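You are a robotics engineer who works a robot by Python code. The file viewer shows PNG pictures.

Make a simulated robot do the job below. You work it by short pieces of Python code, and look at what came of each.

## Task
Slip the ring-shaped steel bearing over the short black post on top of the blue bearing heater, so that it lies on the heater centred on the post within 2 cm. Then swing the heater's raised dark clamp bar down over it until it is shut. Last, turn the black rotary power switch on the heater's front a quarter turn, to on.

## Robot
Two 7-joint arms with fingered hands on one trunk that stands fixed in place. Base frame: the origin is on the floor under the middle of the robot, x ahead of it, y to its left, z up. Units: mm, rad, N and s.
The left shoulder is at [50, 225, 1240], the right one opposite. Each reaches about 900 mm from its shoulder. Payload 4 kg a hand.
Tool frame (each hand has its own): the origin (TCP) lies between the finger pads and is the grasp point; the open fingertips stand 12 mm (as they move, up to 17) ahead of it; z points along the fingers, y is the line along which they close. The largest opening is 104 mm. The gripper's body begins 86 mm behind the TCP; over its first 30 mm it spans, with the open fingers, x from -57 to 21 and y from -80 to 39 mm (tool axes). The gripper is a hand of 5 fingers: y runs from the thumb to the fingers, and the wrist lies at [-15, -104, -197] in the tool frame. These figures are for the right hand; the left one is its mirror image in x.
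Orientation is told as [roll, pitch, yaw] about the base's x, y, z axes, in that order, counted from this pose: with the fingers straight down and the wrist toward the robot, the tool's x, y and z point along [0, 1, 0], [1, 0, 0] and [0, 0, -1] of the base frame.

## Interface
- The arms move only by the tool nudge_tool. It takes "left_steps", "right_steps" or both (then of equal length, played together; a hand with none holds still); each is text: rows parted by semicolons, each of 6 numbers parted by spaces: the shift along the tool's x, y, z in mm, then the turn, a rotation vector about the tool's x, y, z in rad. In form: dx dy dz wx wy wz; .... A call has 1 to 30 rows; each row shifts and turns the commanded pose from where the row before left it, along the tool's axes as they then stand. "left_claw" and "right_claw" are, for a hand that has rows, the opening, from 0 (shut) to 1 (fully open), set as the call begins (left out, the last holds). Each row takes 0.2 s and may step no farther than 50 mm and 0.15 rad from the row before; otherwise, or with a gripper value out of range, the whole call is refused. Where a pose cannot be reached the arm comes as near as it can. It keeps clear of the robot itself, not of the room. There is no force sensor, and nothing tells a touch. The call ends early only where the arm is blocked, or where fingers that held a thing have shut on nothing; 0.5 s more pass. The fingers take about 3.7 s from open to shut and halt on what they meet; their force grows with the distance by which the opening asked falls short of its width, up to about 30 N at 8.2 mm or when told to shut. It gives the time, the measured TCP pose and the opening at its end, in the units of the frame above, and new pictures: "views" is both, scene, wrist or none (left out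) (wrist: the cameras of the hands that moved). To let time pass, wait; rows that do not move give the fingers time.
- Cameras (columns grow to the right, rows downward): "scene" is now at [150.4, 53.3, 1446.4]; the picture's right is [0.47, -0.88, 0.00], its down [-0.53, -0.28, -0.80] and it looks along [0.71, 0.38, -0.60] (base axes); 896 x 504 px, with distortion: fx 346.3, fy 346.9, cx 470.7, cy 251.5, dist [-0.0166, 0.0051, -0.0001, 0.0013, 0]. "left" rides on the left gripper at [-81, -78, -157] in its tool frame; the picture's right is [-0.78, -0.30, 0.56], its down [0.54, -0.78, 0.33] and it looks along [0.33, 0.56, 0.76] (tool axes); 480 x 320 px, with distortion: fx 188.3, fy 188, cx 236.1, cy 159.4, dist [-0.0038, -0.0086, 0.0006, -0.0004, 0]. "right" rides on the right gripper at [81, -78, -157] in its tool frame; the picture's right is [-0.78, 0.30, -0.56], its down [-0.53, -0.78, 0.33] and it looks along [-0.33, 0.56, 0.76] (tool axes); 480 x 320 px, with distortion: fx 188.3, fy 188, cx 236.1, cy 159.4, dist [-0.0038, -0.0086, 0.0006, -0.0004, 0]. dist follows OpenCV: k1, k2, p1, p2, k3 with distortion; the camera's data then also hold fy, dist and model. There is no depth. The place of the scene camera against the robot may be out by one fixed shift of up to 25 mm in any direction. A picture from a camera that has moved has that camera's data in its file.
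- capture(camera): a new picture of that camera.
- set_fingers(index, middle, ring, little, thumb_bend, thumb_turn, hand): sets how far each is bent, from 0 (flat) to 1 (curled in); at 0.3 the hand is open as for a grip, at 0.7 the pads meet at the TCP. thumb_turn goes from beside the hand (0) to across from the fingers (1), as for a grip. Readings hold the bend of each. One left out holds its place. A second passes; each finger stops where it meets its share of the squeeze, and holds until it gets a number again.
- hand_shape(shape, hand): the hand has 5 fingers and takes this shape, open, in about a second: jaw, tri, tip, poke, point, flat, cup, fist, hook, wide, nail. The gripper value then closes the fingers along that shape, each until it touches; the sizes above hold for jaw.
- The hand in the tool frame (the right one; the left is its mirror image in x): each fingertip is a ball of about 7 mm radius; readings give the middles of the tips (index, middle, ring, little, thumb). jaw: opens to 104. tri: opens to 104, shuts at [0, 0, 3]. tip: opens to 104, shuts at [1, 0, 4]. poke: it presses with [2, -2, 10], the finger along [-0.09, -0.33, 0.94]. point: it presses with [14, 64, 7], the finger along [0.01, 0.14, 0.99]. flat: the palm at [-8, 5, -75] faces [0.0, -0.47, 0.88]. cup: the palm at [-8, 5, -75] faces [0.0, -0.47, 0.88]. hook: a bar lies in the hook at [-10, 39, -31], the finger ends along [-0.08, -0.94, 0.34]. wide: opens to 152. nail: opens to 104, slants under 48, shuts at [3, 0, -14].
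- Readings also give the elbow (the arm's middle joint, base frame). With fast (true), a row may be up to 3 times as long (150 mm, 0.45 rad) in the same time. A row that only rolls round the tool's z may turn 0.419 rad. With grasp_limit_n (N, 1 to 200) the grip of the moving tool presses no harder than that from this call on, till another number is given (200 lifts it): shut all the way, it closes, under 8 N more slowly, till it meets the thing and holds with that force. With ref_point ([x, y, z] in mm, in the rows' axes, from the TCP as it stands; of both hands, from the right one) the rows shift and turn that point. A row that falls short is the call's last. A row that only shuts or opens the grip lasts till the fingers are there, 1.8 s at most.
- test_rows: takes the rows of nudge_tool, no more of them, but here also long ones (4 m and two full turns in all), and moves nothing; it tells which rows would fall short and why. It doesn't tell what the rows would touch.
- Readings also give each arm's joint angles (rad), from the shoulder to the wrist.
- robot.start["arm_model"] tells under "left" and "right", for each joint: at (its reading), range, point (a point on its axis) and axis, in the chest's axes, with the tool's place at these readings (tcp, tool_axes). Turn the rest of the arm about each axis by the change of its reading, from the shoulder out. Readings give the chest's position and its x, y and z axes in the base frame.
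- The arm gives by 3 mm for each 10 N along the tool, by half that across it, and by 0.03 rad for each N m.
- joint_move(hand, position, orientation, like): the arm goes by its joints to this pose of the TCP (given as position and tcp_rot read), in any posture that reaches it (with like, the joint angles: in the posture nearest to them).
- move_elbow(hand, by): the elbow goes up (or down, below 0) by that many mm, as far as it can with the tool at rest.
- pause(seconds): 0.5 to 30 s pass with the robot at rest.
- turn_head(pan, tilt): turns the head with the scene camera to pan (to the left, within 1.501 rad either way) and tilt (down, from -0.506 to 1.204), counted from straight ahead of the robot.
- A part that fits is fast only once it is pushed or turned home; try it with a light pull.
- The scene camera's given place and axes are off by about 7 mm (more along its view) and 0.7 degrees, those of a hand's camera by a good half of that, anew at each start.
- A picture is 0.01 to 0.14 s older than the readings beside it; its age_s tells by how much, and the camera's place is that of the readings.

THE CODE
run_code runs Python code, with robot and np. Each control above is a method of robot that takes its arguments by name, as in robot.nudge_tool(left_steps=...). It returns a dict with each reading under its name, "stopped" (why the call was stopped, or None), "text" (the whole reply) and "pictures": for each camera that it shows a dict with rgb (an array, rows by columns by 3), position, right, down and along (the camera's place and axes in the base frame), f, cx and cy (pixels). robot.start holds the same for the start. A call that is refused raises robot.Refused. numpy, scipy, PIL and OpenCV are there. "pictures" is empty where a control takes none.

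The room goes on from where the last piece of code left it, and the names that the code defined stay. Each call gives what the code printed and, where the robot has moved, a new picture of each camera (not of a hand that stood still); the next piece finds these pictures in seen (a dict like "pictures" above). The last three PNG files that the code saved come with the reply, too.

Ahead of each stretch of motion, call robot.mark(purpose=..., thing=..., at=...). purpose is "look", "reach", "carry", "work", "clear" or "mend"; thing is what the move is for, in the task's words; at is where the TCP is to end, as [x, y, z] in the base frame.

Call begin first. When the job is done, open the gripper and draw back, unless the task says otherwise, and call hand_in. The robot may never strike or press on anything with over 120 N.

Request:
begin()

```text
The code runs in /workdir/runs/start0.
t: 0.0
left_position: [400.6, 386.5, 1320.6]
left_tcp_rot: [0.0, 0.001, 0.397]
left_gripper_width: 103.6
left_shape: jaw
left_bend: [0.3, 0.3, 0.3, 0.3, 0.3, 0.97]
left_fingertips: [[-5.7, 58.3, 2.8], [10.9, 58.2, 3.4], [28.1, 60.5, -0.3], [43.0, 56.9, -18.9], [-0.7, -59.1, 2.2]]
left_joint angles: [0.124, 2.002, 0.534, 2.019, 1.73, -1.559, 0.972]
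left_elbow: [47.2, 539.7, 1397.9]
right_position: [461.1, -0.5, 1248.1]
right_tcp_rot: [0.001, 0.001, 0.396]
right_gripper_width: 103.7
right_shape: jaw
right_bend: [0.3, 0.3, 0.3, 0.3, 0.3, 0.97]
right_fingertips: [[5.4, 57.3, 3.2], [-10.9, 59.3, 4.6], [-27.4, 59.0, -0.2], [-43.1, 57.1, -19.1], [-0.3, -58.7, 2.6]]
right_joint angles: [1.908, 0.483, -1.307, 1.941, 1.433, -1.548, 1.089]
right_elbow: [348.6, -369.4, 1349.9]
chest position: [-0.6, 0.5, 1240.1]
chest axes: [[1.0, 0.0, 0.0], [0.0, 1.0, 0.0], [0.0, 0.0, 1.0]]
head pan, tilt: [0.489, 0.641]
at 0 s; pictures: scene, right, left
```

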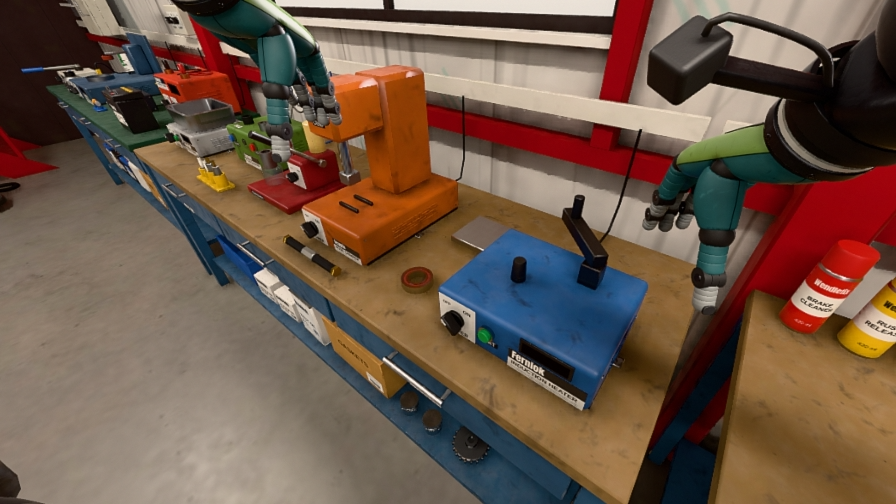

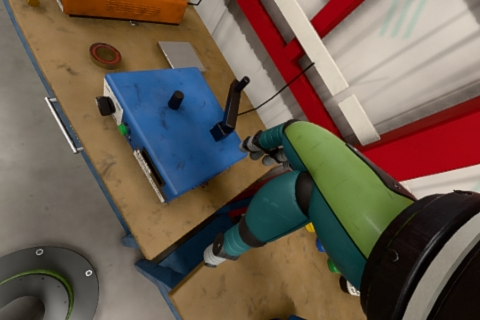

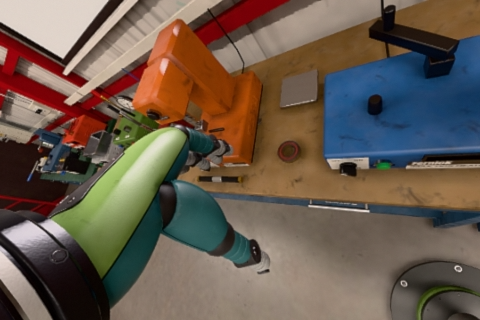

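```python
import cv2, pickle, json
from PIL import Image
S=robot.start
print(S.keys())
for k,p in S['pictures'].items():
    print(k,{a:(b if a!='rgb' else b.shape) for a,b in p.items()})
print(json.dumps(S['arm_model'],default=lambda x: x.tolist())[:5000])
P0=S['pictures']
def crop(p,box,s=5,name='c.png',grid=None):
    im=Image.fromarray(p['rgb'] if isinstance(p,dict) else p).crop(box)
    im=im.resize((im.width*s,im.height*s),Image.BICUBIC)
    a=np.array(im)
    if grid:
        for x in range((box[0]//grid+1)*grid,box[2],grid):
            X=int((x-box[0]+.5)*s); cv2.line(a,(X,0),(X,12),(255,255,0),1); cv2.putText(a,str(x),(X+2,22),0,.4,(255,255,0),1)
        for y in range((box[1]//grid+1)*grid,box[3],grid):
            Y=int((y-box[1]+.5)*s); cv2.line(a,(0,Y),(12,Y),(255,255,0),1); cv2.putText(a,str(y),(14,Y+4),0,.4,(255,255,0),1)
    Image.fromarray(a).save(name)
crop(P0['scene'],(380,180,680,420),4,'a.png',20)
crop(P0['left'],(260,0,480,200),5,'b.png',20)
crop(P0['right'],(60,20,280,220),5,'c.png',20)
```

```text
dict_keys(['stopped', 'text', 't', 'left_position', 'left_tcp_rot', 'left_gripper_width', 'left_shape', 'left_bend', 'left_fingertips', 'left_joint angles', 'left_elbow', 'right_position', 'right_tcp_rot', 'right_gripper_width', 'right_shape', 'right_bend', 'right_fingertips', 'right_joint angles', 'right_elbow', 'chest position', 'chest axes', 'head pan, tilt', 'pictures', 'arm_model'])
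scene {'position': array([ 150.4,   53.3, 1446.4]), 'right': array([ 0.4693, -0.8831,  0.    ]), 'down': array([-0.5283, -0.2808, -0.8013]), 'along': array([ 0.7076,  0.376 , -0.5983]), 'f': 346.3, 'cx': 470.7, 'cy': 251.5, 'fy': 346.9, 'dist': array([-0.0166,  0.0051, -0.0001,  0.0013,  0.    ]), 'model': 'radial', 'age_s': 0.015, 'rgb': (504, 896, 3)}
right {'position': array([ 357.4,   44.8, 1404.6]), 'right': array([ 0.5737, -0.6012,  0.5563]), 'down': array([-0.5088, -0.7938, -0.3332]), 'along': array([ 0.6418, -0.0919, -0.7613]), 'f': 188.3, 'cx': 236.1, 'cy': 159.4, 'fy': 188.0, 'dist': array([-0.0038, -0.0086,  0.0006, -0.0004,  0.    ]), 'model': 'radial', 'age_s': 0.046, 'rgb': (320, 480, 3)}
left {'position': array([ 360.4,  283.1, 1477.1]), 'right': array([ 0.0274, -0.8307, -0.556 ]), 'down': array([-0.923 ,  0.1927, -0.3332]), 'along': array([ 0.3839,  0.5223, -0.7614]), 'f': 188.3, 'cx': 236.1, 'cy': 159.4, 'fy': 188.0, 'dist': array([-0.0038, -0.0086,  0.0006, -0.0004,  0.    ]), 'model': 'radial', 'age_s': 0.033, 'rgb': (320, 480, 3)}
{"left": {"at": [0.12305, 2.00154, 0.53425, 2.01865, 1.72997, -1.55858, 0.97285], "range": [[-1.15192, 2.96706], [-0.40143, 2.56563], [-2.56563, 2.56563], [0.03491, 2.51327], [-2.86234, 2.86234], [-2.00713, 2.00713], [-3.00197, 3.00197]], "point": [[50.0, 155.0, 0.0], [50.0, 225.0, 0.0], [44.6, 320.4, 43.5], [48.0, 538.8, 156.3], [132.2, 491.5, 203.5], [298.5, 360.2, 277.5], [329.0, 373.0, 233.6]], "axis": [[0.0, -1.0, 0.0], [0.9924, 0.0, 0.1228], [0.0513, -0.9087, -0.4143], [0.6014, 0.3593, -0.7136], [-0.7409, 0.5851, -0.3298], [-0.3906, -0.7748, -0.4971], [-0.5553, -0.2324, 0.7985]], "slides": [false, false, false, false, false, false, false], "tcp": [400.7, 386.7, 80.3], "tool_axes": [[-0.3869, 0.9221, -0.0008], [0.9221,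 0.3869, 0.0002], [0.0005, -0.0006, -1.0]]}, "right": {"at": [1.90782, 0.48363, -1.30708, 1.94116, 1.43239, -1.54846, 1.08926], "range": [[-1.15192, 2.96706], [-0.40143, 2.56563], [-2.56563, 2.56563], [0.03491, 2.51327], [-2.86234, 2.86234], [-2.00713, 2.00713], [-3.00197, 3.00197]], "point": [[50.0, -155.0, 0.0], [50.0, -225.0, 0.0], [137.7, -273.8, 30.7], [349.2, -370.7, 110.4], [368.5, -271.2, 146.3], [371.2, -54.7, 205.1], [401.7, -41.9, 161.1]], "axis": [[0.0, -1.0, 0.0], [0.3307, 0.0, -0.9437], [0.8355, -0.465, 0.2928], [-0.4337, -0.2307, 0.871], [0.0122, 0.9651, 0.2617], [0.8326, -0.1548, 0.5318], [0.5539, 0.2329, -0.7993]], "slides": [false, false, false, false, false, false, false], "tcp": [461.5, -0.4, 7.7], "tool_axes": [[-0.3858, 0.9226, 0.0015], [0.9226, 0.3858, -0.0012], [-0.0016, 0.0009, -1.0]]}}
at 0 s; pictures: a.png, b.png, c.png
```

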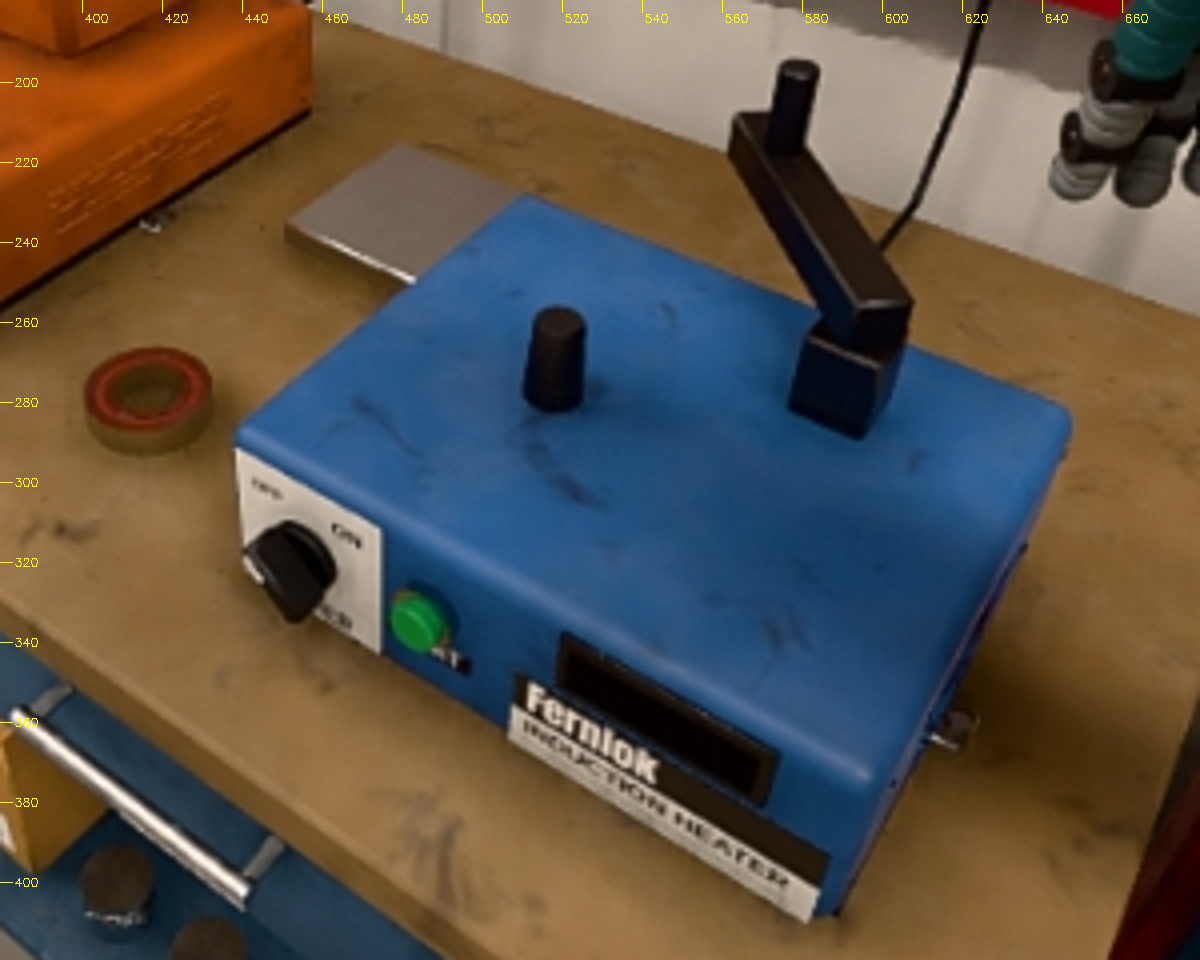

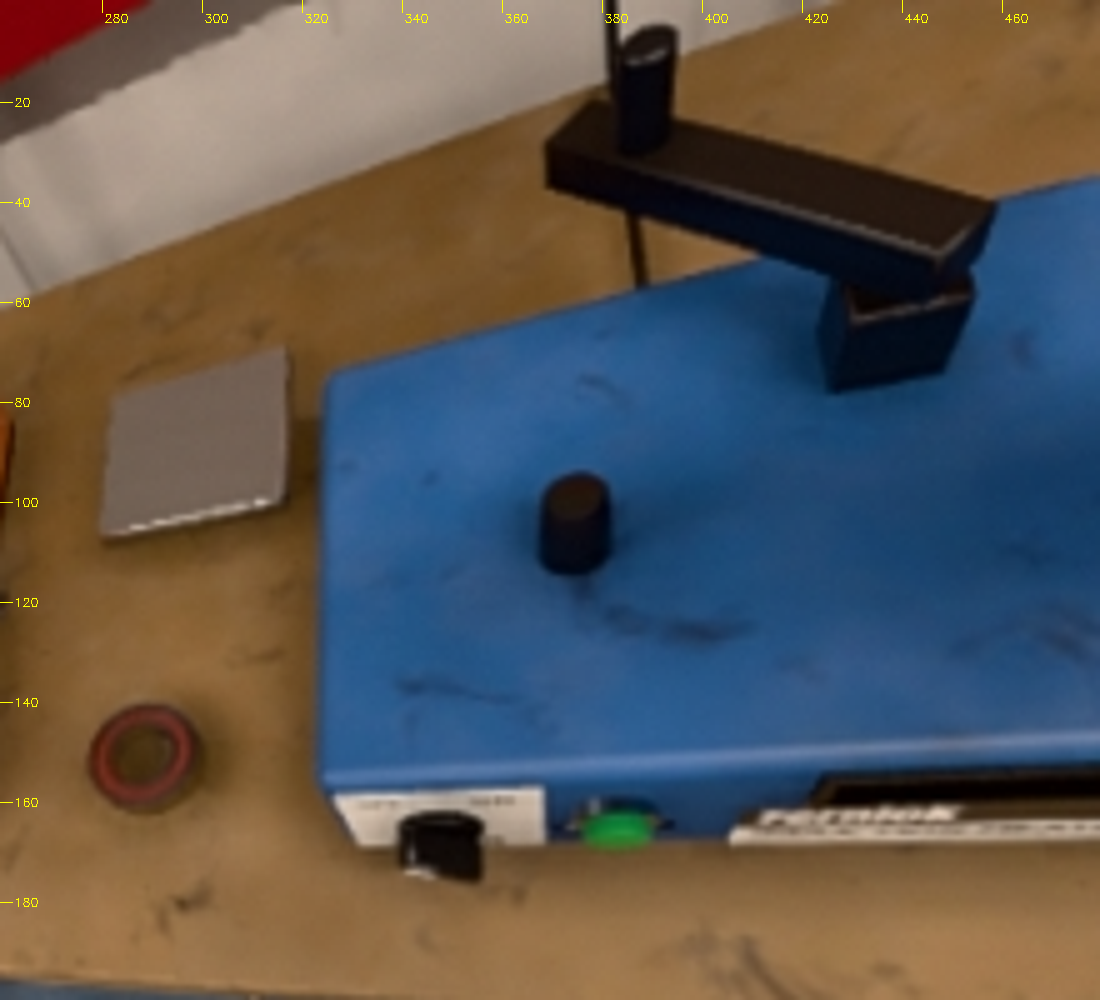

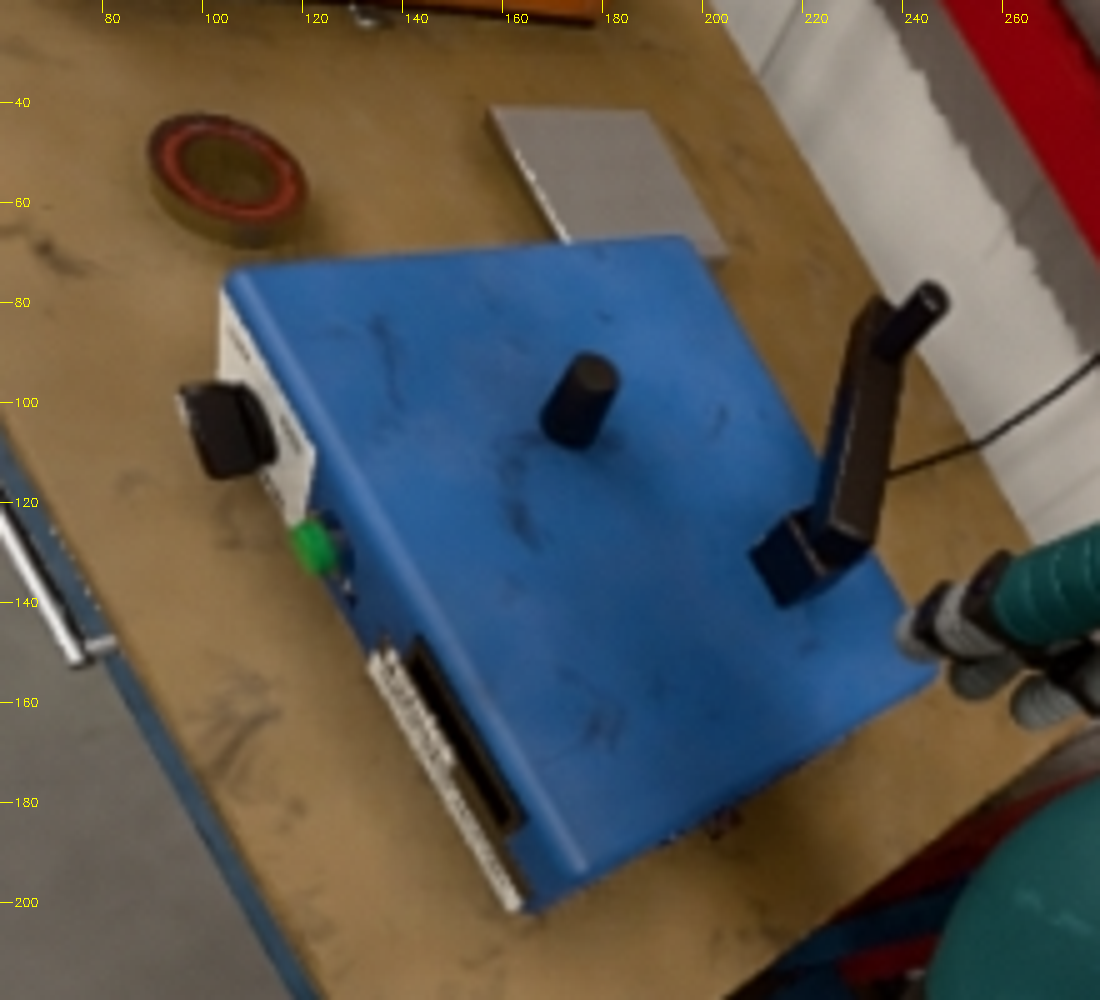

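```python
from scipy.spatial.transform import Rotation as Rot
from scipy.optimize import least_squares
np.set_printoptions(precision=3,suppress=True)
def avgcap(cam,n=6):
    ps=[robot.capture(camera=cam)['pictures'][cam] for i in range(n)]
    p=dict(ps[-1]); p['rgb']=np.mean([q['rgb'].astype(float) for q in ps],0).round().astype(np.uint8); return p
A0={c:avgcap(c) for c in ['scene','left','right']}
def KD(p): return np.array([[p['f'],0,p['cx']],[0,p['fy'],p['cy']],[0,0,1.]]),np.array(p['dist'],float)
def camR(p): return np.array([p['right'],p['down'],p['along']],float).T
def ray(p,uv):
    K,D=KD(p); x=cv2.undistortPoints(np.array([[uv]],float),K,D)[0,0]
    d=camR(p)@np.array([x[0],x[1],1]); return np.array(p['position'],float),d/np.linalg.norm(d)
def proj(p,X):
    K,D=KD(p); X=np.atleast_2d(np.array(X,float)); Xc=(X-p['position'])@camR(p)
    return cv2.projectPoints(Xc,np.zeros(3),np.zeros(3),K,D)[0][:,0]
def tri(obs):
    M=np.zeros((3,3));b=np.zeros(3)
    for p,uv in obs:
        o,d=ray(p,uv); Q=np.eye(3)-np.outer(d,d); M+=Q;b+=Q@o
    X=np.linalg.solve(M,b); return X,[np.round(proj(p,X)[0]-uv,1) for p,uv in obs]
def onz(p,uv,z):
    o,d=ray(p,uv); return o+d*(z-o[2])/d[2]
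def gam(p,g=0.6): return (255*(p['rgb']/255.)**g).astype(np.uint8)
crop(gam(A0['scene']),(500,185,630,300),9,'a.png',10)
crop(gam(A0['left']),(350,0,470,120),9,'b.png',10)
crop(gam(A0['right']),(155,60,265,155),10,'c.png',10)
for c in A0: print(A0[c]['position'],A0[c]['along'])
```

```text
[ 150.4   53.3 1446.4] [ 0.708  0.376 -0.598]
[ 360.4  283.1 1477.1] [ 0.384  0.522 -0.761]
[ 357.4   44.8 1404.6] [ 0.642 -0.092 -0.761]
at 0 s; pictures: a.png, b.png, c.png
```

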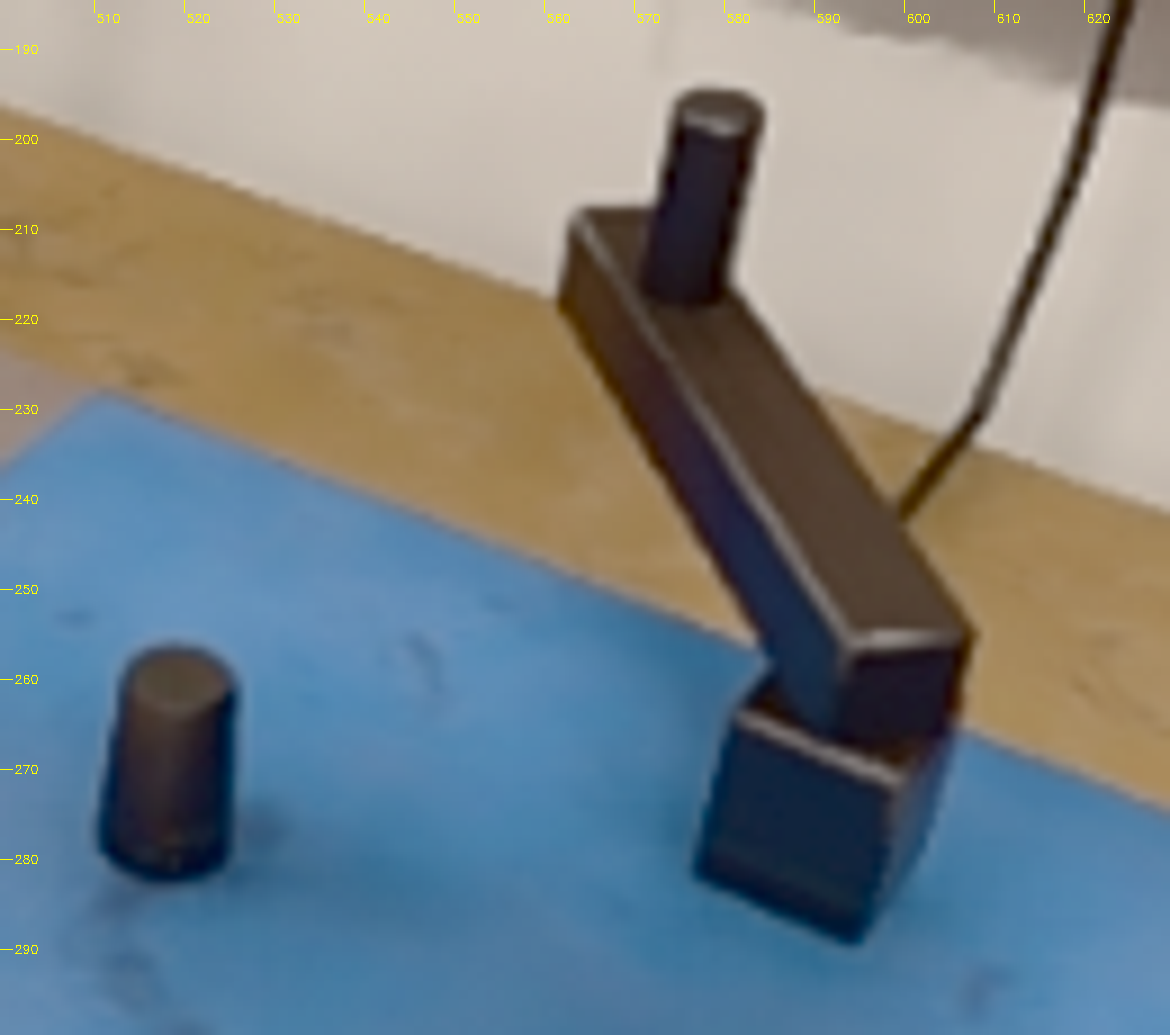

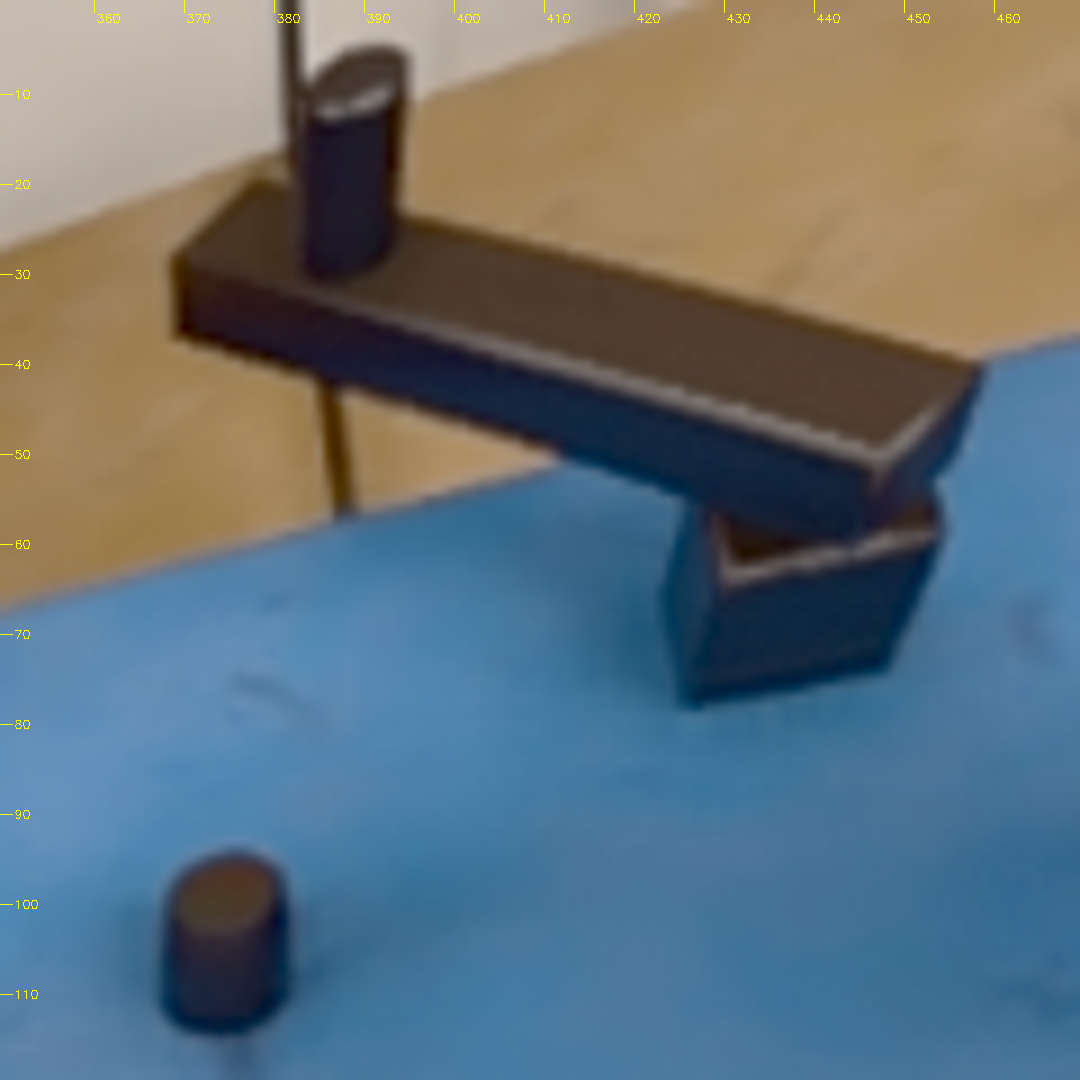

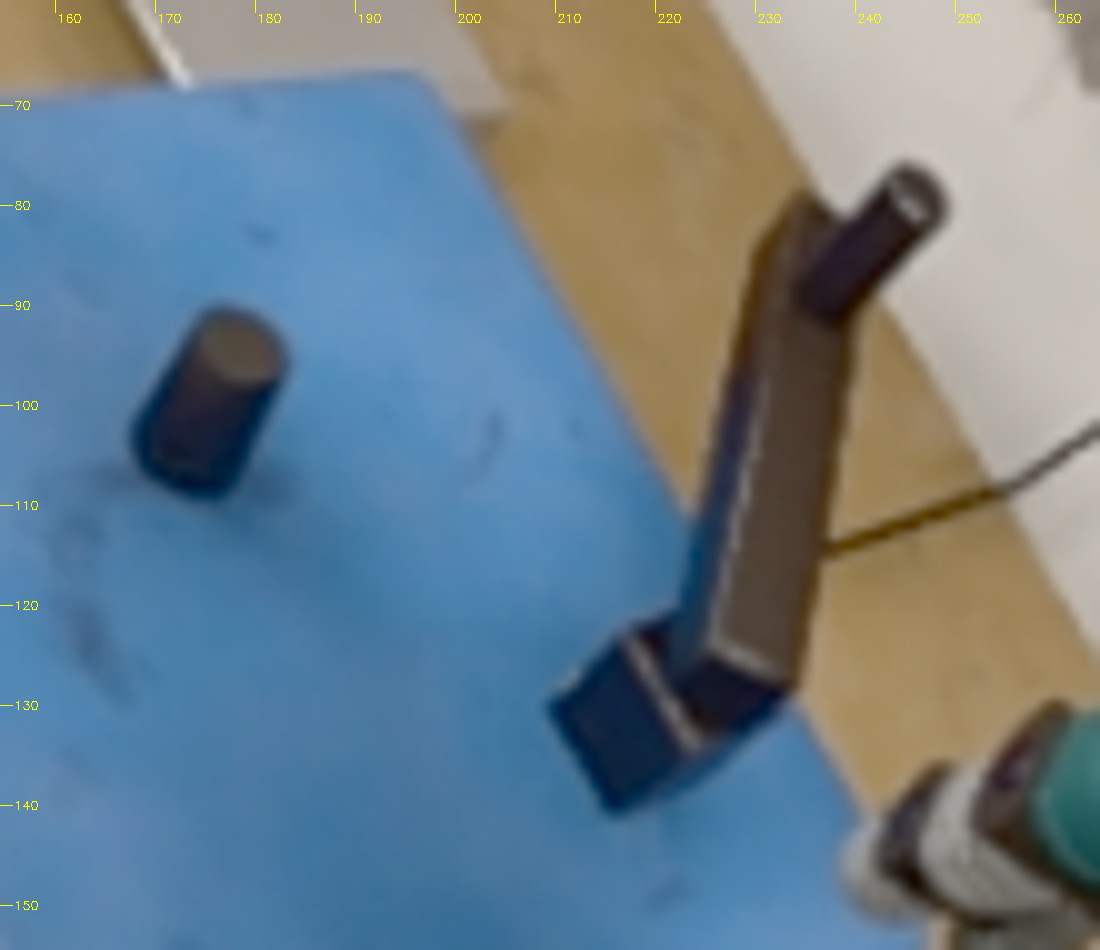

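```python
def cs(X,Y): return np.array([500+X/9-.5,185+Y/9-.5])
def cl(X,Y): return np.array([350+X/9-.5,0+Y/9-.5])
def cr(X,Y): return np.array([155+X/10-.5,60+Y/10-.5])
def s4(X,Y): return np.array([380+X/4-.5,180+Y/4-.5])
def l5(X,Y): return np.array([260+X/5-.5,0+Y/5-.5])
def r5(X,Y): return np.array([60+X/5-.5,20+Y/5-.5])
F={
'posttop':(cs(179,678),cl(228,891),cr(240,346)),
'pegtop':(cs(718,111),cl(358,82),cr(917,194)),
'bar_near_FT':(cs(848,645),cl(879,466),cr(712,648)),
'bar_near_BT':(cs(974,630),cl(985,367),cr(797,685)),
'bar_far_FT':(cs(574,213),cl(172,260),cr(778,222)),
'bar_far_FB':(cs(558,303),cl(174,335),cr(756,255)),
'blk_FLB':(cs(694,873),cl(682,711),cr(546,709)),
'blk_FRB':(cs(860,946),cl(888,671),cr(613,817)),
'blk_FLT':(cs(738,712),cl(728,576),cr(627,638)),
'blk_FRT':(cs(898,780),cl(941,535),cr(698,748)),
'bearing':(s4(148,385),l5(142,752),r5(228,168)),
'plate_FL':(s4(288,224),l5(103,533),r5(490,108)),
'plate_BL':(s4(402,144),l5(113,397),r5(645,111)),
'lab_TR':(s4(381,528),l5(543,788),r5(315,455)),
'lab_TL':(s4(236,448),l5(333,795),r5(222,287)),
'green':(s4(414,626),l5(617,832),r5(311,549)),
}
cams=['scene','left','right']
for k,v in F.items():
    X,e=tri([(A0[c],u) for c,u in zip(cams,v)]); X2,e2=tri([(A0[c],u) for c,u in zip(cams[1:],v[1:])])
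    print(k,X.round(1),e,X2.round(1),e2)
```

```text
posttop [ 654.9  216.  1032.5] [array([-0.2,  1.8]), array([ 0.8, -0.3]), array([ 0.5, -1.5])] [ 658.7  216.6 1024.5] [array([0. , 0.6]), array([ 0.5, -0.2])]
pegtop [ 810.7  155.  1109.8] [array([-0.8,  1.9]), array([ 0.7, -0.4]), array([ 1. , -1.2])] [ 814.8  155.2 1104.4] [array([-0.1,  0.8]), array([ 0.5, -0.3])]
bar_near_FT [ 694.2   89.4 1060.3] [array([-0.2,  1.9]), array([ 1.1, -0.6]), array([ 0.4, -1.4])] [ 699.    87.9 1052.2] [array([-0. ,  0.4]), array([ 0.3, -0.1])]
bar_near_BT [ 707.2   68.5 1063.6] [array([-0.6,  1.6]), array([ 1. , -0.4]), array([ 0.6, -1. ])] [ 710.8   67.5 1057.5] [array([-0.1,  0.6]), array([ 0.4, -0.2])]
bar_far_FT [ 835.8  187.1 1057.5] [array([-0.8,  3.6]), array([1.4, 0.9]), array([ 2.4, -3.2])] [ 848.6  187.7 1042. ] [array([-0.1,  3. ]), array([ 1.9, -1. ])]
bar_far_FB [ 840.2  187.5 1032.7] [array([-0.4,  2.2]), array([ 0.8, -0.2]), array([ 0.9, -1.7])] [ 848.3  187.8 1022.6] [array([-0.,  1.]), array([ 0.7, -0.3])]
blk_FLB [700.2 109.1 985.6] [array([-0.6,  1.9]), array([ 1.2, -0.6]), array([ 0.5, -1.3])] [705.5 108.2 975.3] [array([-0. ,  0.4]), array([ 0.3, -0.1])]
blk_FRB [694.1  72.4 986.2] [array([-0.8,  1.4]), array([ 1.1, -0.7]), array([ 0.4, -0.8])] [697.6  71.6 978.9] [array([-0. ,  0.2]), array([ 0.2, -0.1])]
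blk_FLT [ 700.9  107.7 1030.7] [array([-0.3,  2.1]), array([ 1.2, -0.5]), array([ 0.5, -1.6])] [ 706.7  106.3 1020.8] [array([-0. ,  0.6]), array([ 0.4, -0.2])]
blk_FRT [ 694.3   72.9 1031.6] [array([-0. ,  1.7]), array([ 1.1, -0.9]), array([ 0. , -1.1])] [ 699.3   71.1 1023.3] [array([ 0., -0.]), array([-0.,  0.])]
bearing [641.6 462.7 900.3] [array([-0.5,  2.2]), array([ 0.8, -0.1]), array([ 0.6, -2.4])] [648.3 471.4 881.7] [array([0.1, 0.7]), array([ 0.8, -0.3])]
plate_FL [833.8 479.6 897. ] [array([-0.6,  1.6]), array([0.6, 0.1]), array([ 0.9, -1.6])] [842.3 486.4 883.6] [array([0.1, 0.8]), array([ 0.8, -0.4])]
plate_BL [967.8 461.3 895. ] [array([-1.7,  1.8]), array([ 0.9, -0.5]), array([ 1.1, -1.3])] [980.1 470.1 879.4] [array([0.1, 0.6]), array([ 0.5, -0.3])]
lab_TR [541.8 252.6 976.4] [array([0.1, 2.4]), array([ 1. , -0.4]), array([-0. , -2.2])] [545.  254.  963.3] [array([0. , 0.3]), array([ 0.3, -0.1])]
lab_TL [557.9 341.9 974. ] [array([-0.2,  2. ]), array([ 0.7, -0.3]), array([ 0.1, -2. ])] [560.9 345.1 962.6] [array([0. , 0.3]), array([ 0.3, -0.1])]
green [526.2 227.  940.5] [array([0.3, 1.9]), array([ 0.8, -0.1]), array([ 0. , -1.8])] [528.7 227.5 928.8] [array([0.1, 0.4]), array([ 0.4, -0.2])]
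at 0 s; pictures: none, as the robot has not moved
```

```python
R0=np.array([[0,1,0],[1,0,0],[0,0,-1.]]).T
def Rof(rpy): return Rot.from_euler('xyz',rpy).as_matrix()@R0
def rpyof(R): return Rot.from_matrix(R@R0.T).as_euler('xyz')
def pose(r,h): return np.array(r[h+'_position'],float),Rof(r[h+'_tcp_rot'])
def tips(r,h):
    p,R=pose(r,h); return p+np.array(r[h+'_fingertips'])@R.T
print(pose(S,'left'))
def over(p,box,s,name,pts=[],balls=[],lines=[],g=0.7,grid=20):
    im=Image.fromarray(gam(p,g)).crop(box); im=im.resize((im.width*s,im.height*s),Image.BICUBIC); a=np.array(im)
    f=lambda uv:(int(round((uv[0]-box[0]+.5)*s)),int(round((uv[1]-box[1]+.5)*s)))
    for X in pts: cv2.drawMarker(a,f(proj(p,X)[0]),(0,255,0),cv2.MARKER_CROSS,10,1)
    for X,r in balls:
        d=np.array(X)-p['position']; d/=np.linalg.norm(d)
        if d@p['along']<0.3: continue
        e1=np.cross(d,[0,0.1,1]);e1/=np.linalg.norm(e1);e2=np.cross(d,e1)
        t=np.linspace(0,2*np.pi,40); cv2.polylines(a,[np.array([f(u) for u in proj(p,X+r*(np.outer(np.cos(t),e1)+np.outer(np.sin(t),e2)))])],True,(255,255,0),1)
    for L in lines: cv2.polylines(a,[np.array([f(u) for u in proj(p,L)])],False,(0,255,0),1)
    if grid:
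        for x in range((box[0]//grid+1)*grid,box[2],grid):
            X=int((x-box[0]+.5)*s); cv2.line(a,(X,0),(X,12),(255,255,0),1); cv2.putText(a,str(x),(X+2,22),0,.4,(255,255,0),1)
        for y in range((box[1]//grid+1)*grid,box[3],grid):
            Y=int((y-box[1]+.5)*s); cv2.line(a,(0,Y),(12,Y),(255,255,0),1); cv2.putText(a,str(y),(14,Y+4),0,.4,(255,255,0),1)
    Image.fromarray(a).save(name); return a
B=[(X,7) for h in ['left','right'] for X in tips(S,h)]
a=over(A0['scene'],(250,60,360,190),6,'t1.png',balls=B); b=over(A0['scene'],(630,190,740,320),6,'t2.png',balls=B)
Image.fromarray(np.hstack([a,b])).save('a.png')
over(A0['left'],(160,110,300,290),6,'b.png',balls=B)
over(A0['right'],(180,110,320,290),6,'c.png',balls=B);
```

```text
(array([ 400.6,  386.5, 1320.6]), array([[-0.387,  0.922, -0.001],
       [ 0.922,  0.387, -0.   ],
       [ 0.   , -0.001, -1.   ]]))
at 0 s; pictures: a.png, b.png, c.png
```

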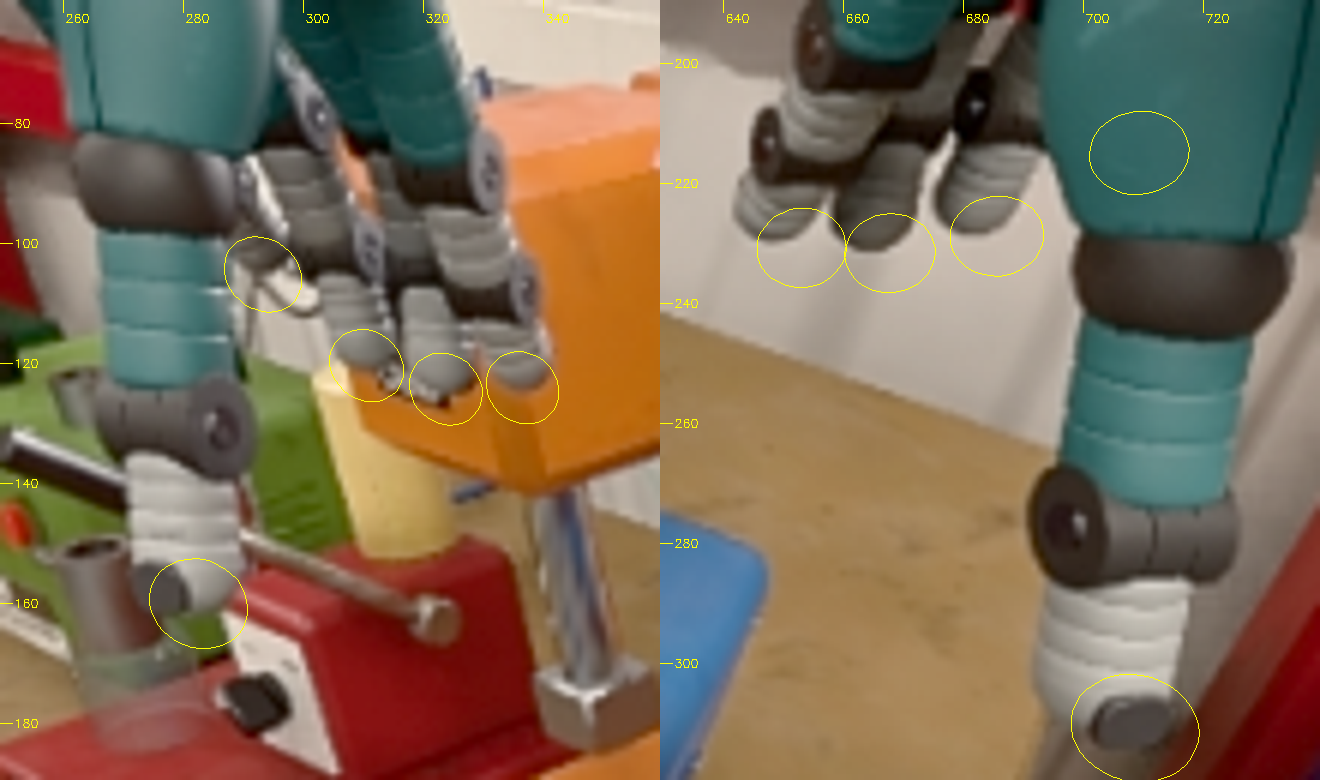

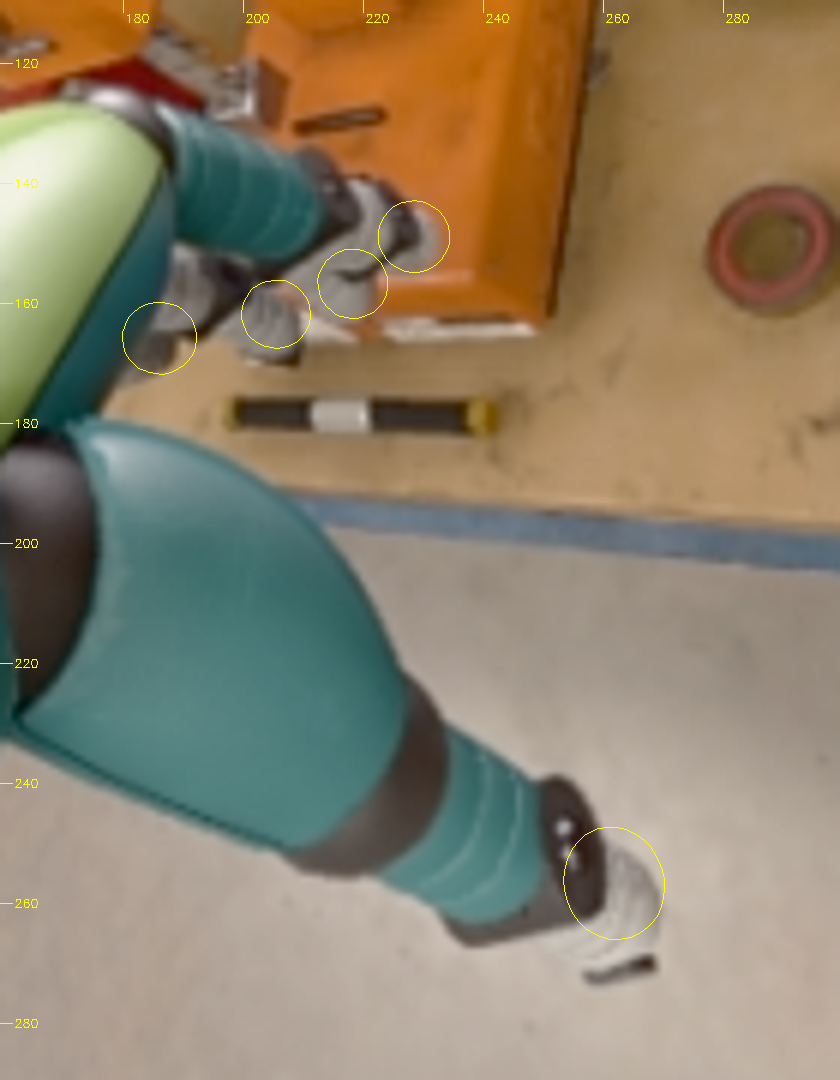

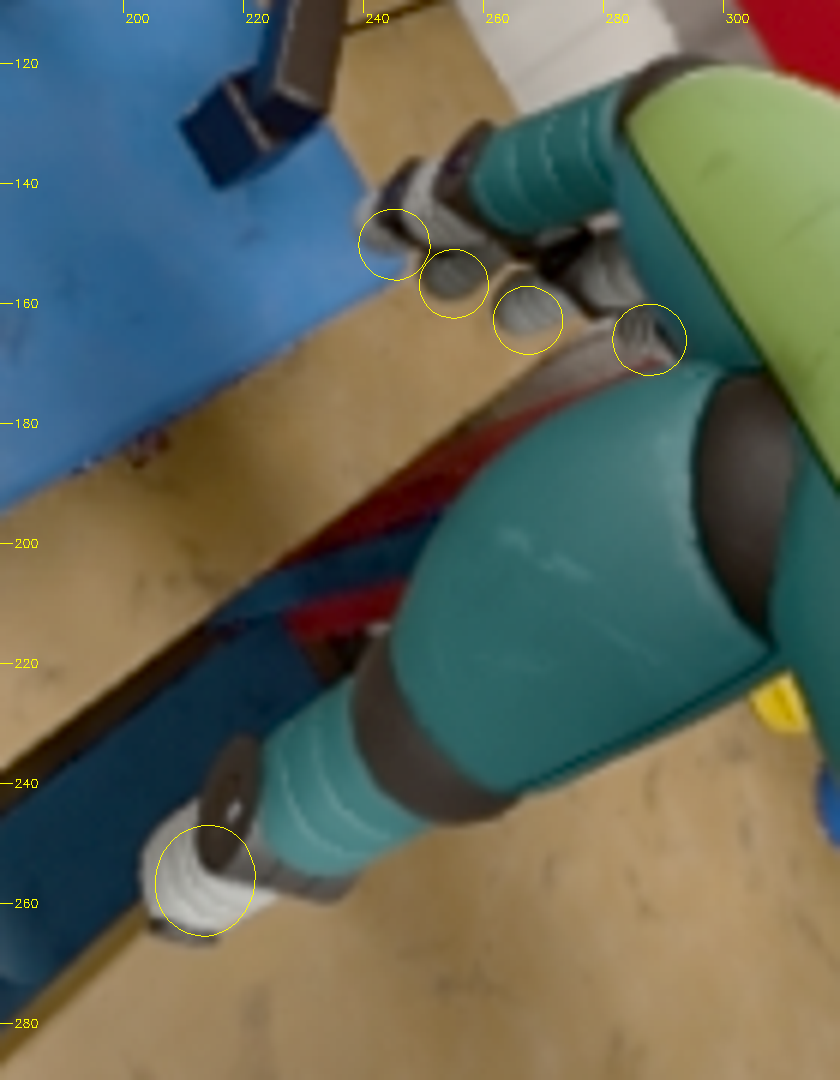

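```python
PIC={}  # name -> (picture, camname, readings)
for c in cams: PIC[c+'0']=(A0[c],c,S)
OBS=[]  # (pic, feature, uv, sigma)
for k,v in F.items():
    for c,u in zip(cams,v):
        if k=='bar_far_FT' and c=='right': continue
        OBS.append((c+'0',k,u,0.5))
HOBS=[] # (pic, hand, feature, uv, sigma)
sl=lambda X,Y:np.array([250+X/6-.5,60+Y/6-.5]); sr=lambda X,Y:np.array([630+(X-660)/6-.5,190+Y/6-.5])
ll=lambda X,Y:np.array([160+X/6-.5,110+Y/6-.5]); rr=lambda X,Y:np.array([180+X/6-.5,110+Y/6-.5])
HF={'thub':(sl(222,428),sr(1077,523),ll(567,838),rr(231,803),[12,-62,-20],30),
'tnail':(sl(160,590),sr(1131,720),ll(620,970),rr(182,932),[0,-66,3],30),
'ihub':(sl(524,292),sr(768,147),ll(403,215),rr(398,185),[14,64,-10],30),
'ihub2':(sl(487,170),sr(815,45),ll(332,182),rr(460,158),[14,64,-30],30),
'itip':(sl(517,362),sr(772,207),ll(412,240),rr(385,222),[5.6,58,3],2),
'mtip':(sl(440,362),sr(870,215),ll(345,290),rr(452,272),[-10.9,58.8,4],2),
'rtip':(sl(360,335),sr(975,198),ll(270,328),rr(528,305),[-27.8,59.8,0],2)}
HP={k:(np.array(v[4],float),v[5]) for k,v in HF.items()}
for k,v in HF.items():
    HOBS+= [('scene0','left',k,v[0],1.),('scene0','right',k,v[1],1.),('left0','left',k,v[2],1.),('right0','right',k,v[3],1.)]
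CAL={c:np.zeros(6) for c in cams}
def corr(p,c,cal=None):
    x=(cal or CAL)[c]; Rm=camR(p); U,_,Vt=np.linalg.svd(Rm); Rm=U@Vt
    q=dict(p); q['position']=p['position']+Rm@x[:3]; R2=Rm@Rot.from_rotvec(x[3:]).as_matrix()
    q['right'],q['down'],q['along']=R2.T; return q
LEVEL=[['bar_near_FT','bar_near_BT','bar_far_FT'],['blk_FLB','blk_FRB'],['blk_FLT','blk_FRT'],['plate_FL','plate_BL'],['lab_TR','lab_TL']]
VERT=[['blk_FLB','blk_FLT'],['blk_FRB','blk_FRT']]
def BA(verbose=True):
    global CAL,W,HW
    fs=sorted({o[1] for o in OBS}); hs=sorted(HP)
    X0=[tri([(PIC[o[0]][0],o[2]) for o in OBS if o[1]==f])[0] for f in fs]
    x0=np.r_[np.zeros(18),np.ravel(X0),np.ravel([HP[h][0] for h in hs])]
    def un(x):
        cal={c:x[6*i:6*i+6]*[1,1,1,.001,.001,.001] for i,c in enumerate(cams)}
        Wd=dict(zip(fs,x[18:18+3*len(fs)].reshape(-1,3))); H=dict(zip(hs,x[18+3*len(fs):].reshape(-1,3))); return cal,Wd,H
    def res(x):
        cal,Wd,H=un(x); Q={n:corr(v[0],v[1],cal) for n,v in PIC.items()}; r=[]
        for n,f,u,s in OBS: r+=list((proj(Q[n],Wd[f])[0]-u)/s)
        for n,h,f,u,s in HOBS:
            p,R=pose(PIC[n][2],h); r+=list((proj(Q[n],p+R@(H[f]*([-1,1,1] if h=='left' else 1)))[0]-u)/s)
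        for h in hs: r+=list((H[h]-HP[h][0])/HP[h][1])
        r+=list(cal['scene']/[12,12,12,.008,.008,.008])
        for c in cams[1:]: r+=list(cal[c]/[2.5,2.5,3.5,.005,.005,.005])
        for g in LEVEL:
            z=np.array([Wd[k][2] for k in g]); r+=list((z-z.mean())/0.7)
        for a,b in VERT: r+=list((Wd[a]-Wd[b])[:2]/1)
        return np.array(r)
    s=least_squares(res,x0,loss='soft_l1',f_scale=2); CAL,W,HW=un(s.x)
    sd=np.sqrt(np.diag(np.linalg.inv(s.jac.T@s.jac)))
    if verbose:
        print('rms',np.sqrt(np.mean(s.fun**2)));print(CAL)
        for i,f in enumerate(fs): print(f,W[f].round(1),sd[18+3*i:21+3*i].round(1))
        print({k:v.round(1) for k,v in HW.items()})
        for i,o in enumerate(OBS+HOBS):
            if np.abs(s.fun[2*i:2*i+2]).max()>2: print('out',o[:-2],s.fun[2*i:2*i+2])
BA()
def C(n): return corr(PIC[n][0],PIC[n][1])
a=over(C('scene0'),(430,285,500,355),12,'a.png',g=.5,grid=10)
a=over(C('left0'),(320,145,390,190),12,'t.png',g=.5,grid=10);b=over(C('right0'),(80,80,150,130),12,'t.png',g=.5,grid=10)
Image.fromarray(np.vstack([a,b])).save('b.png')
a=over(C('scene0'),(394,258,439,303),12,'t.png',grid=10);b=over(C('left0'),(266,128,311,173),12,'t.png',grid=10);c=over(C('right0'),(83,32,128,77),12,'t.png',grid=10)
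Image.fromarray(np.hstack([a,b,c])).save('c.png')
```

```text
rms 0.4073731174860806
{'scene': array([ 3.812,  4.532, -3.637, -0.006, -0.003,  0.   ]), 'left': array([ 0.606, -1.51 ,  1.471,  0.   ,  0.002,  0.002]), 'right': array([1.004, 2.836, 0.453, 0.001, 0.002, 0.008])}
bar_far_FB [ 851.4  185.7 1021.9] [6.5 1.6 5.1]
bar_far_FT [ 847.9  186.1 1050.9] [5.4 1.6 3.9]
bar_near_BT [ 717.3   63.6 1051.2] [4.2 1.3 3.8]
bar_near_FT [ 701.3   86.  1050.7] [4.  1.2 3.8]
bearing [649.9 468.5 885. ] [4.5 4.1 6.7]
blk_FLB [709.  105.6 972.6] [4.2 1.3 4.5]
blk_FLT [ 709.   104.8 1019.7] [4.1 1.2 4.1]
blk_FRB [702.7  68.1 972.8] [4.1 1.4 4.5]
blk_FRT [ 702.6   68.7 1019.7] [4.1 1.3 4.1]
green [530.6 226.9 927. ] [2.7 1.4 4.7]
lab_TL [562.8 343.8 962.6] [2.8 2.1 4.3]
lab_TR [547.3 253.4 962.9] [2.7 1.5 4.2]
pegtop [ 821.3  152.3 1100.5] [5.5 1.3 3.8]
plate_BL [983.5 465.8 880.1] [10.   5.1  8.4]
plate_FL [848.  486.3 880.1] [8.1 5.3 8.4]
posttop [ 662.2  215.1 1021.5] [3.7 1.4 4.1]
{'ihub': array([ 13.2,  53.1, -12.1]), 'ihub2': array([ 15.4,  44.6, -36.4]), 'itip': array([ 6.1, 58.5,  3.2]), 'mtip': array([-11.5,  58.9,   3.9]), 'rtip': array([-28.2,  59.5,  -0.6]), 'thub': array([  8.9, -53.6, -19.3]), 'tnail': array([ -0.9, -67.3,   2. ])}
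at 0 s; pictures: b.png, t.png, c.png
```

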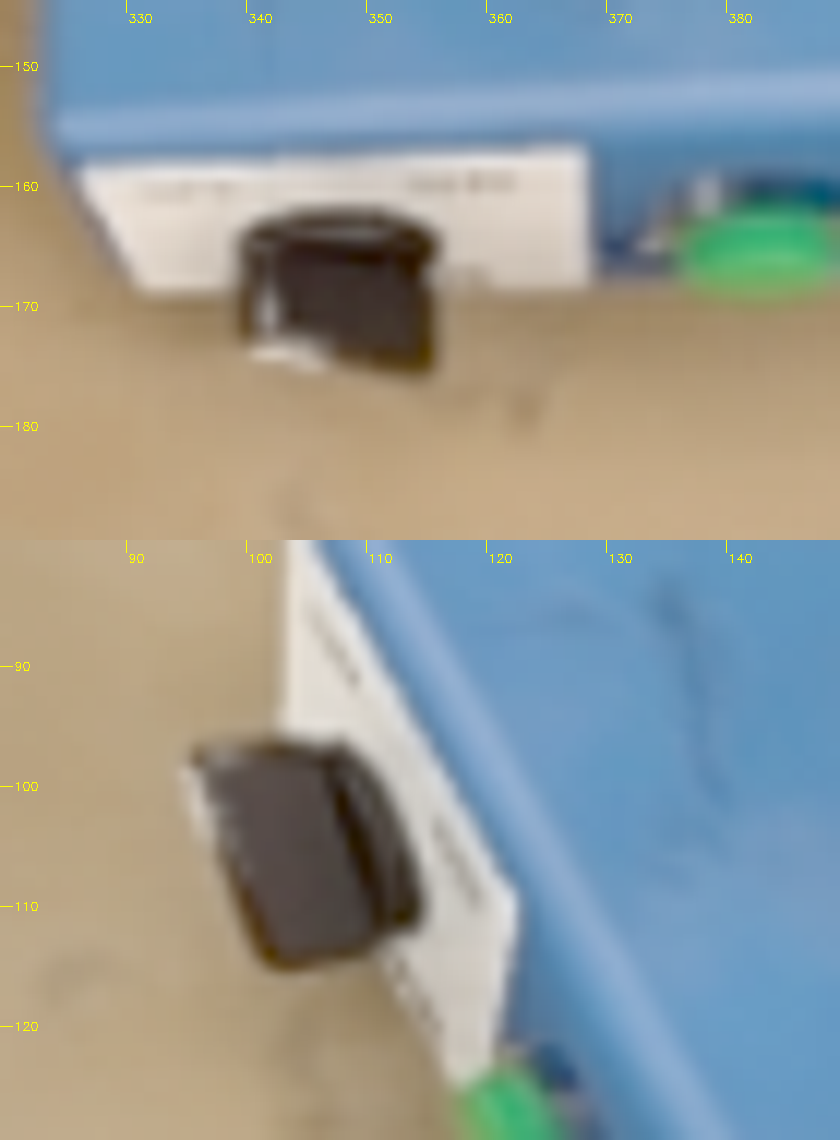

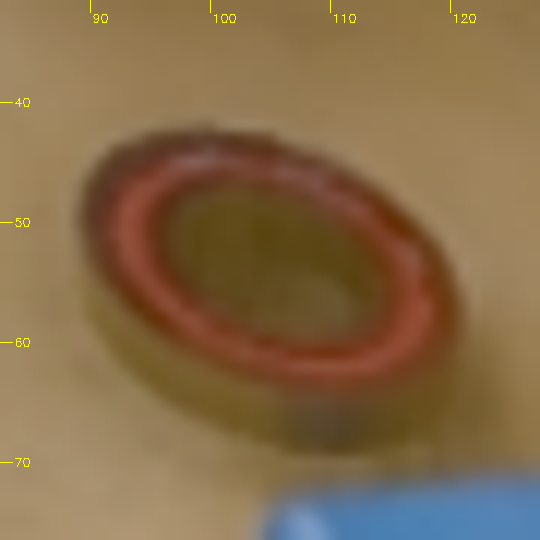

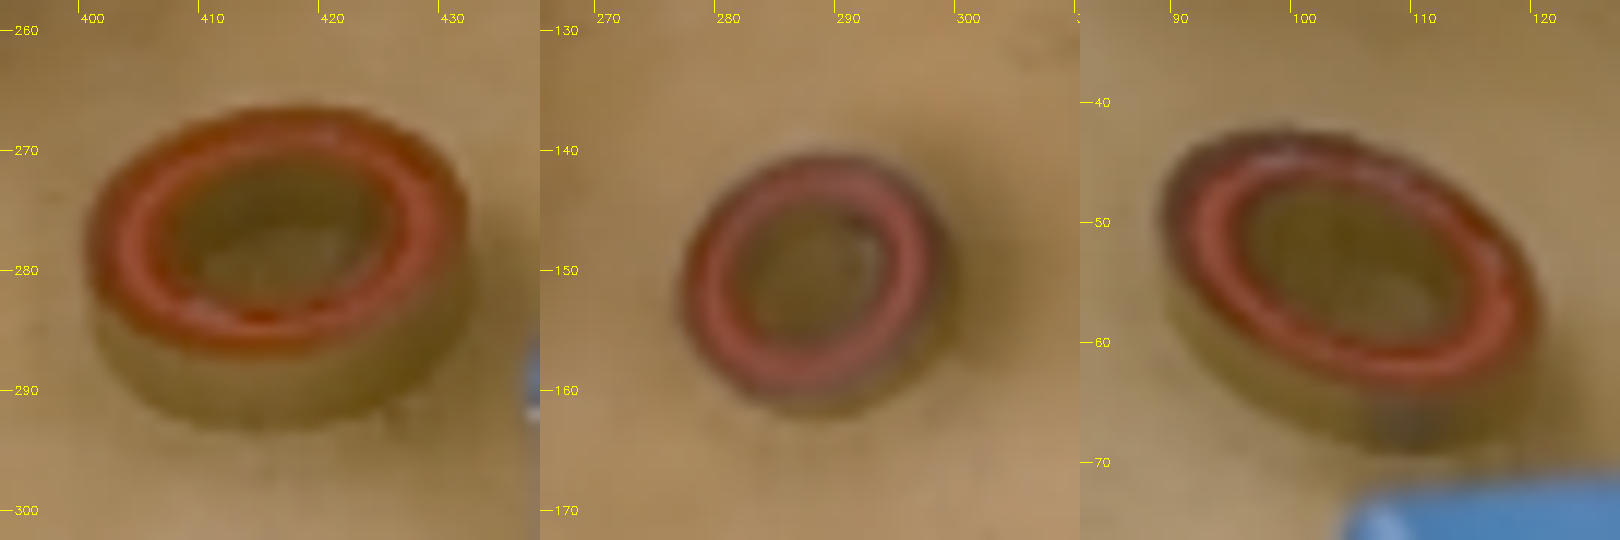

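```python
def circ(c,r,ax=(0,0,1),n=48):
    ax=np.array(ax,float);ax/=np.linalg.norm(ax);e1=np.cross(ax,[0.3,1,0.1]);e1/=np.linalg.norm(e1);e2=np.cross(ax,e1)
    t=np.linspace(0,2*np.pi,n);return np.array(c)+r*(np.outer(np.cos(t),e1)+np.outer(np.sin(t),e2))
Z=np.array([0,0,1.])
bc=W['bearing']
L=[circ(bc,36),circ(bc,20),circ(bc-22*Z,36),circ(bc-22*Z,20)]
a=over(C('scene0'),(394,258,439,303),12,'/tmp/t.png',grid=10,lines=L);b=over(C('left0'),(266,128,311,173),12,'/tmp/t.png',grid=10,lines=L);c=over(C('right0'),(83,32,128,77),12,'/tmp/t.png',grid=10,lines=L)
i1=np.hstack([a,b,c])
pc=W['posttop']
L=[circ(pc,12),circ(pc-49*Z,14)]
a=over(C('scene0'),(496,245,541,290),12,'/tmp/t.png',grid=10,lines=L);b=over(C('left0'),(352,82,397,127),12,'/tmp/t.png',grid=10,lines=L);c=over(C('right0'),(153,77,198,122),12,'/tmp/t.png',grid=10,lines=L)
Image.fromarray(np.vstack([i1,np.hstack([a,b,c])])).save('c.png')
a=over(C('scene0'),(430,285,500,355),12,'a.png',g=.5,grid=10)
over(C('scene0'),(270,50,680,420),3,'b.png',g=.8)
sc=C('scene0')
for n,uv,z in [('heater FL top',s4(236,436),970),('BL',s4(527,195),972),('BR',s4(1068,410),972),('FR',s4(866,778),970),('orange FR bot',(362,267),863),('orange BR',(457,208),863),('table edge',s4(0,600),863),('table edge2',s4(500,955),863),('table corner',(626,503),863),('tool',(338,271),872),('tool',(286,238),872),('lab BR',s4(381,654),870)]:
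    print(n,onz(sc,uv,z))
```

```text
heater FL top [562.923 343.671 970.   ]
BL [830.048 299.469 972.   ]
BR [775.408 -20.104 972.   ]
FR [514.392  24.502 970.   ]
orange FR bot [631.084 633.133 863.   ]
orange BR [1016.344  565.567  863.   ]
table edge [488.052 453.924 863.   ]
table edge2 [436.994 138.492 863.   ]
table corner [405.183 -64.167 863.   ]
tool [582.221 667.61  872.   ]
tool [619.604 912.636 872.   ]
lab BR [548.355 253.947 870.   ]
at 0 s; pictures: c.png, a.png, b.png
```

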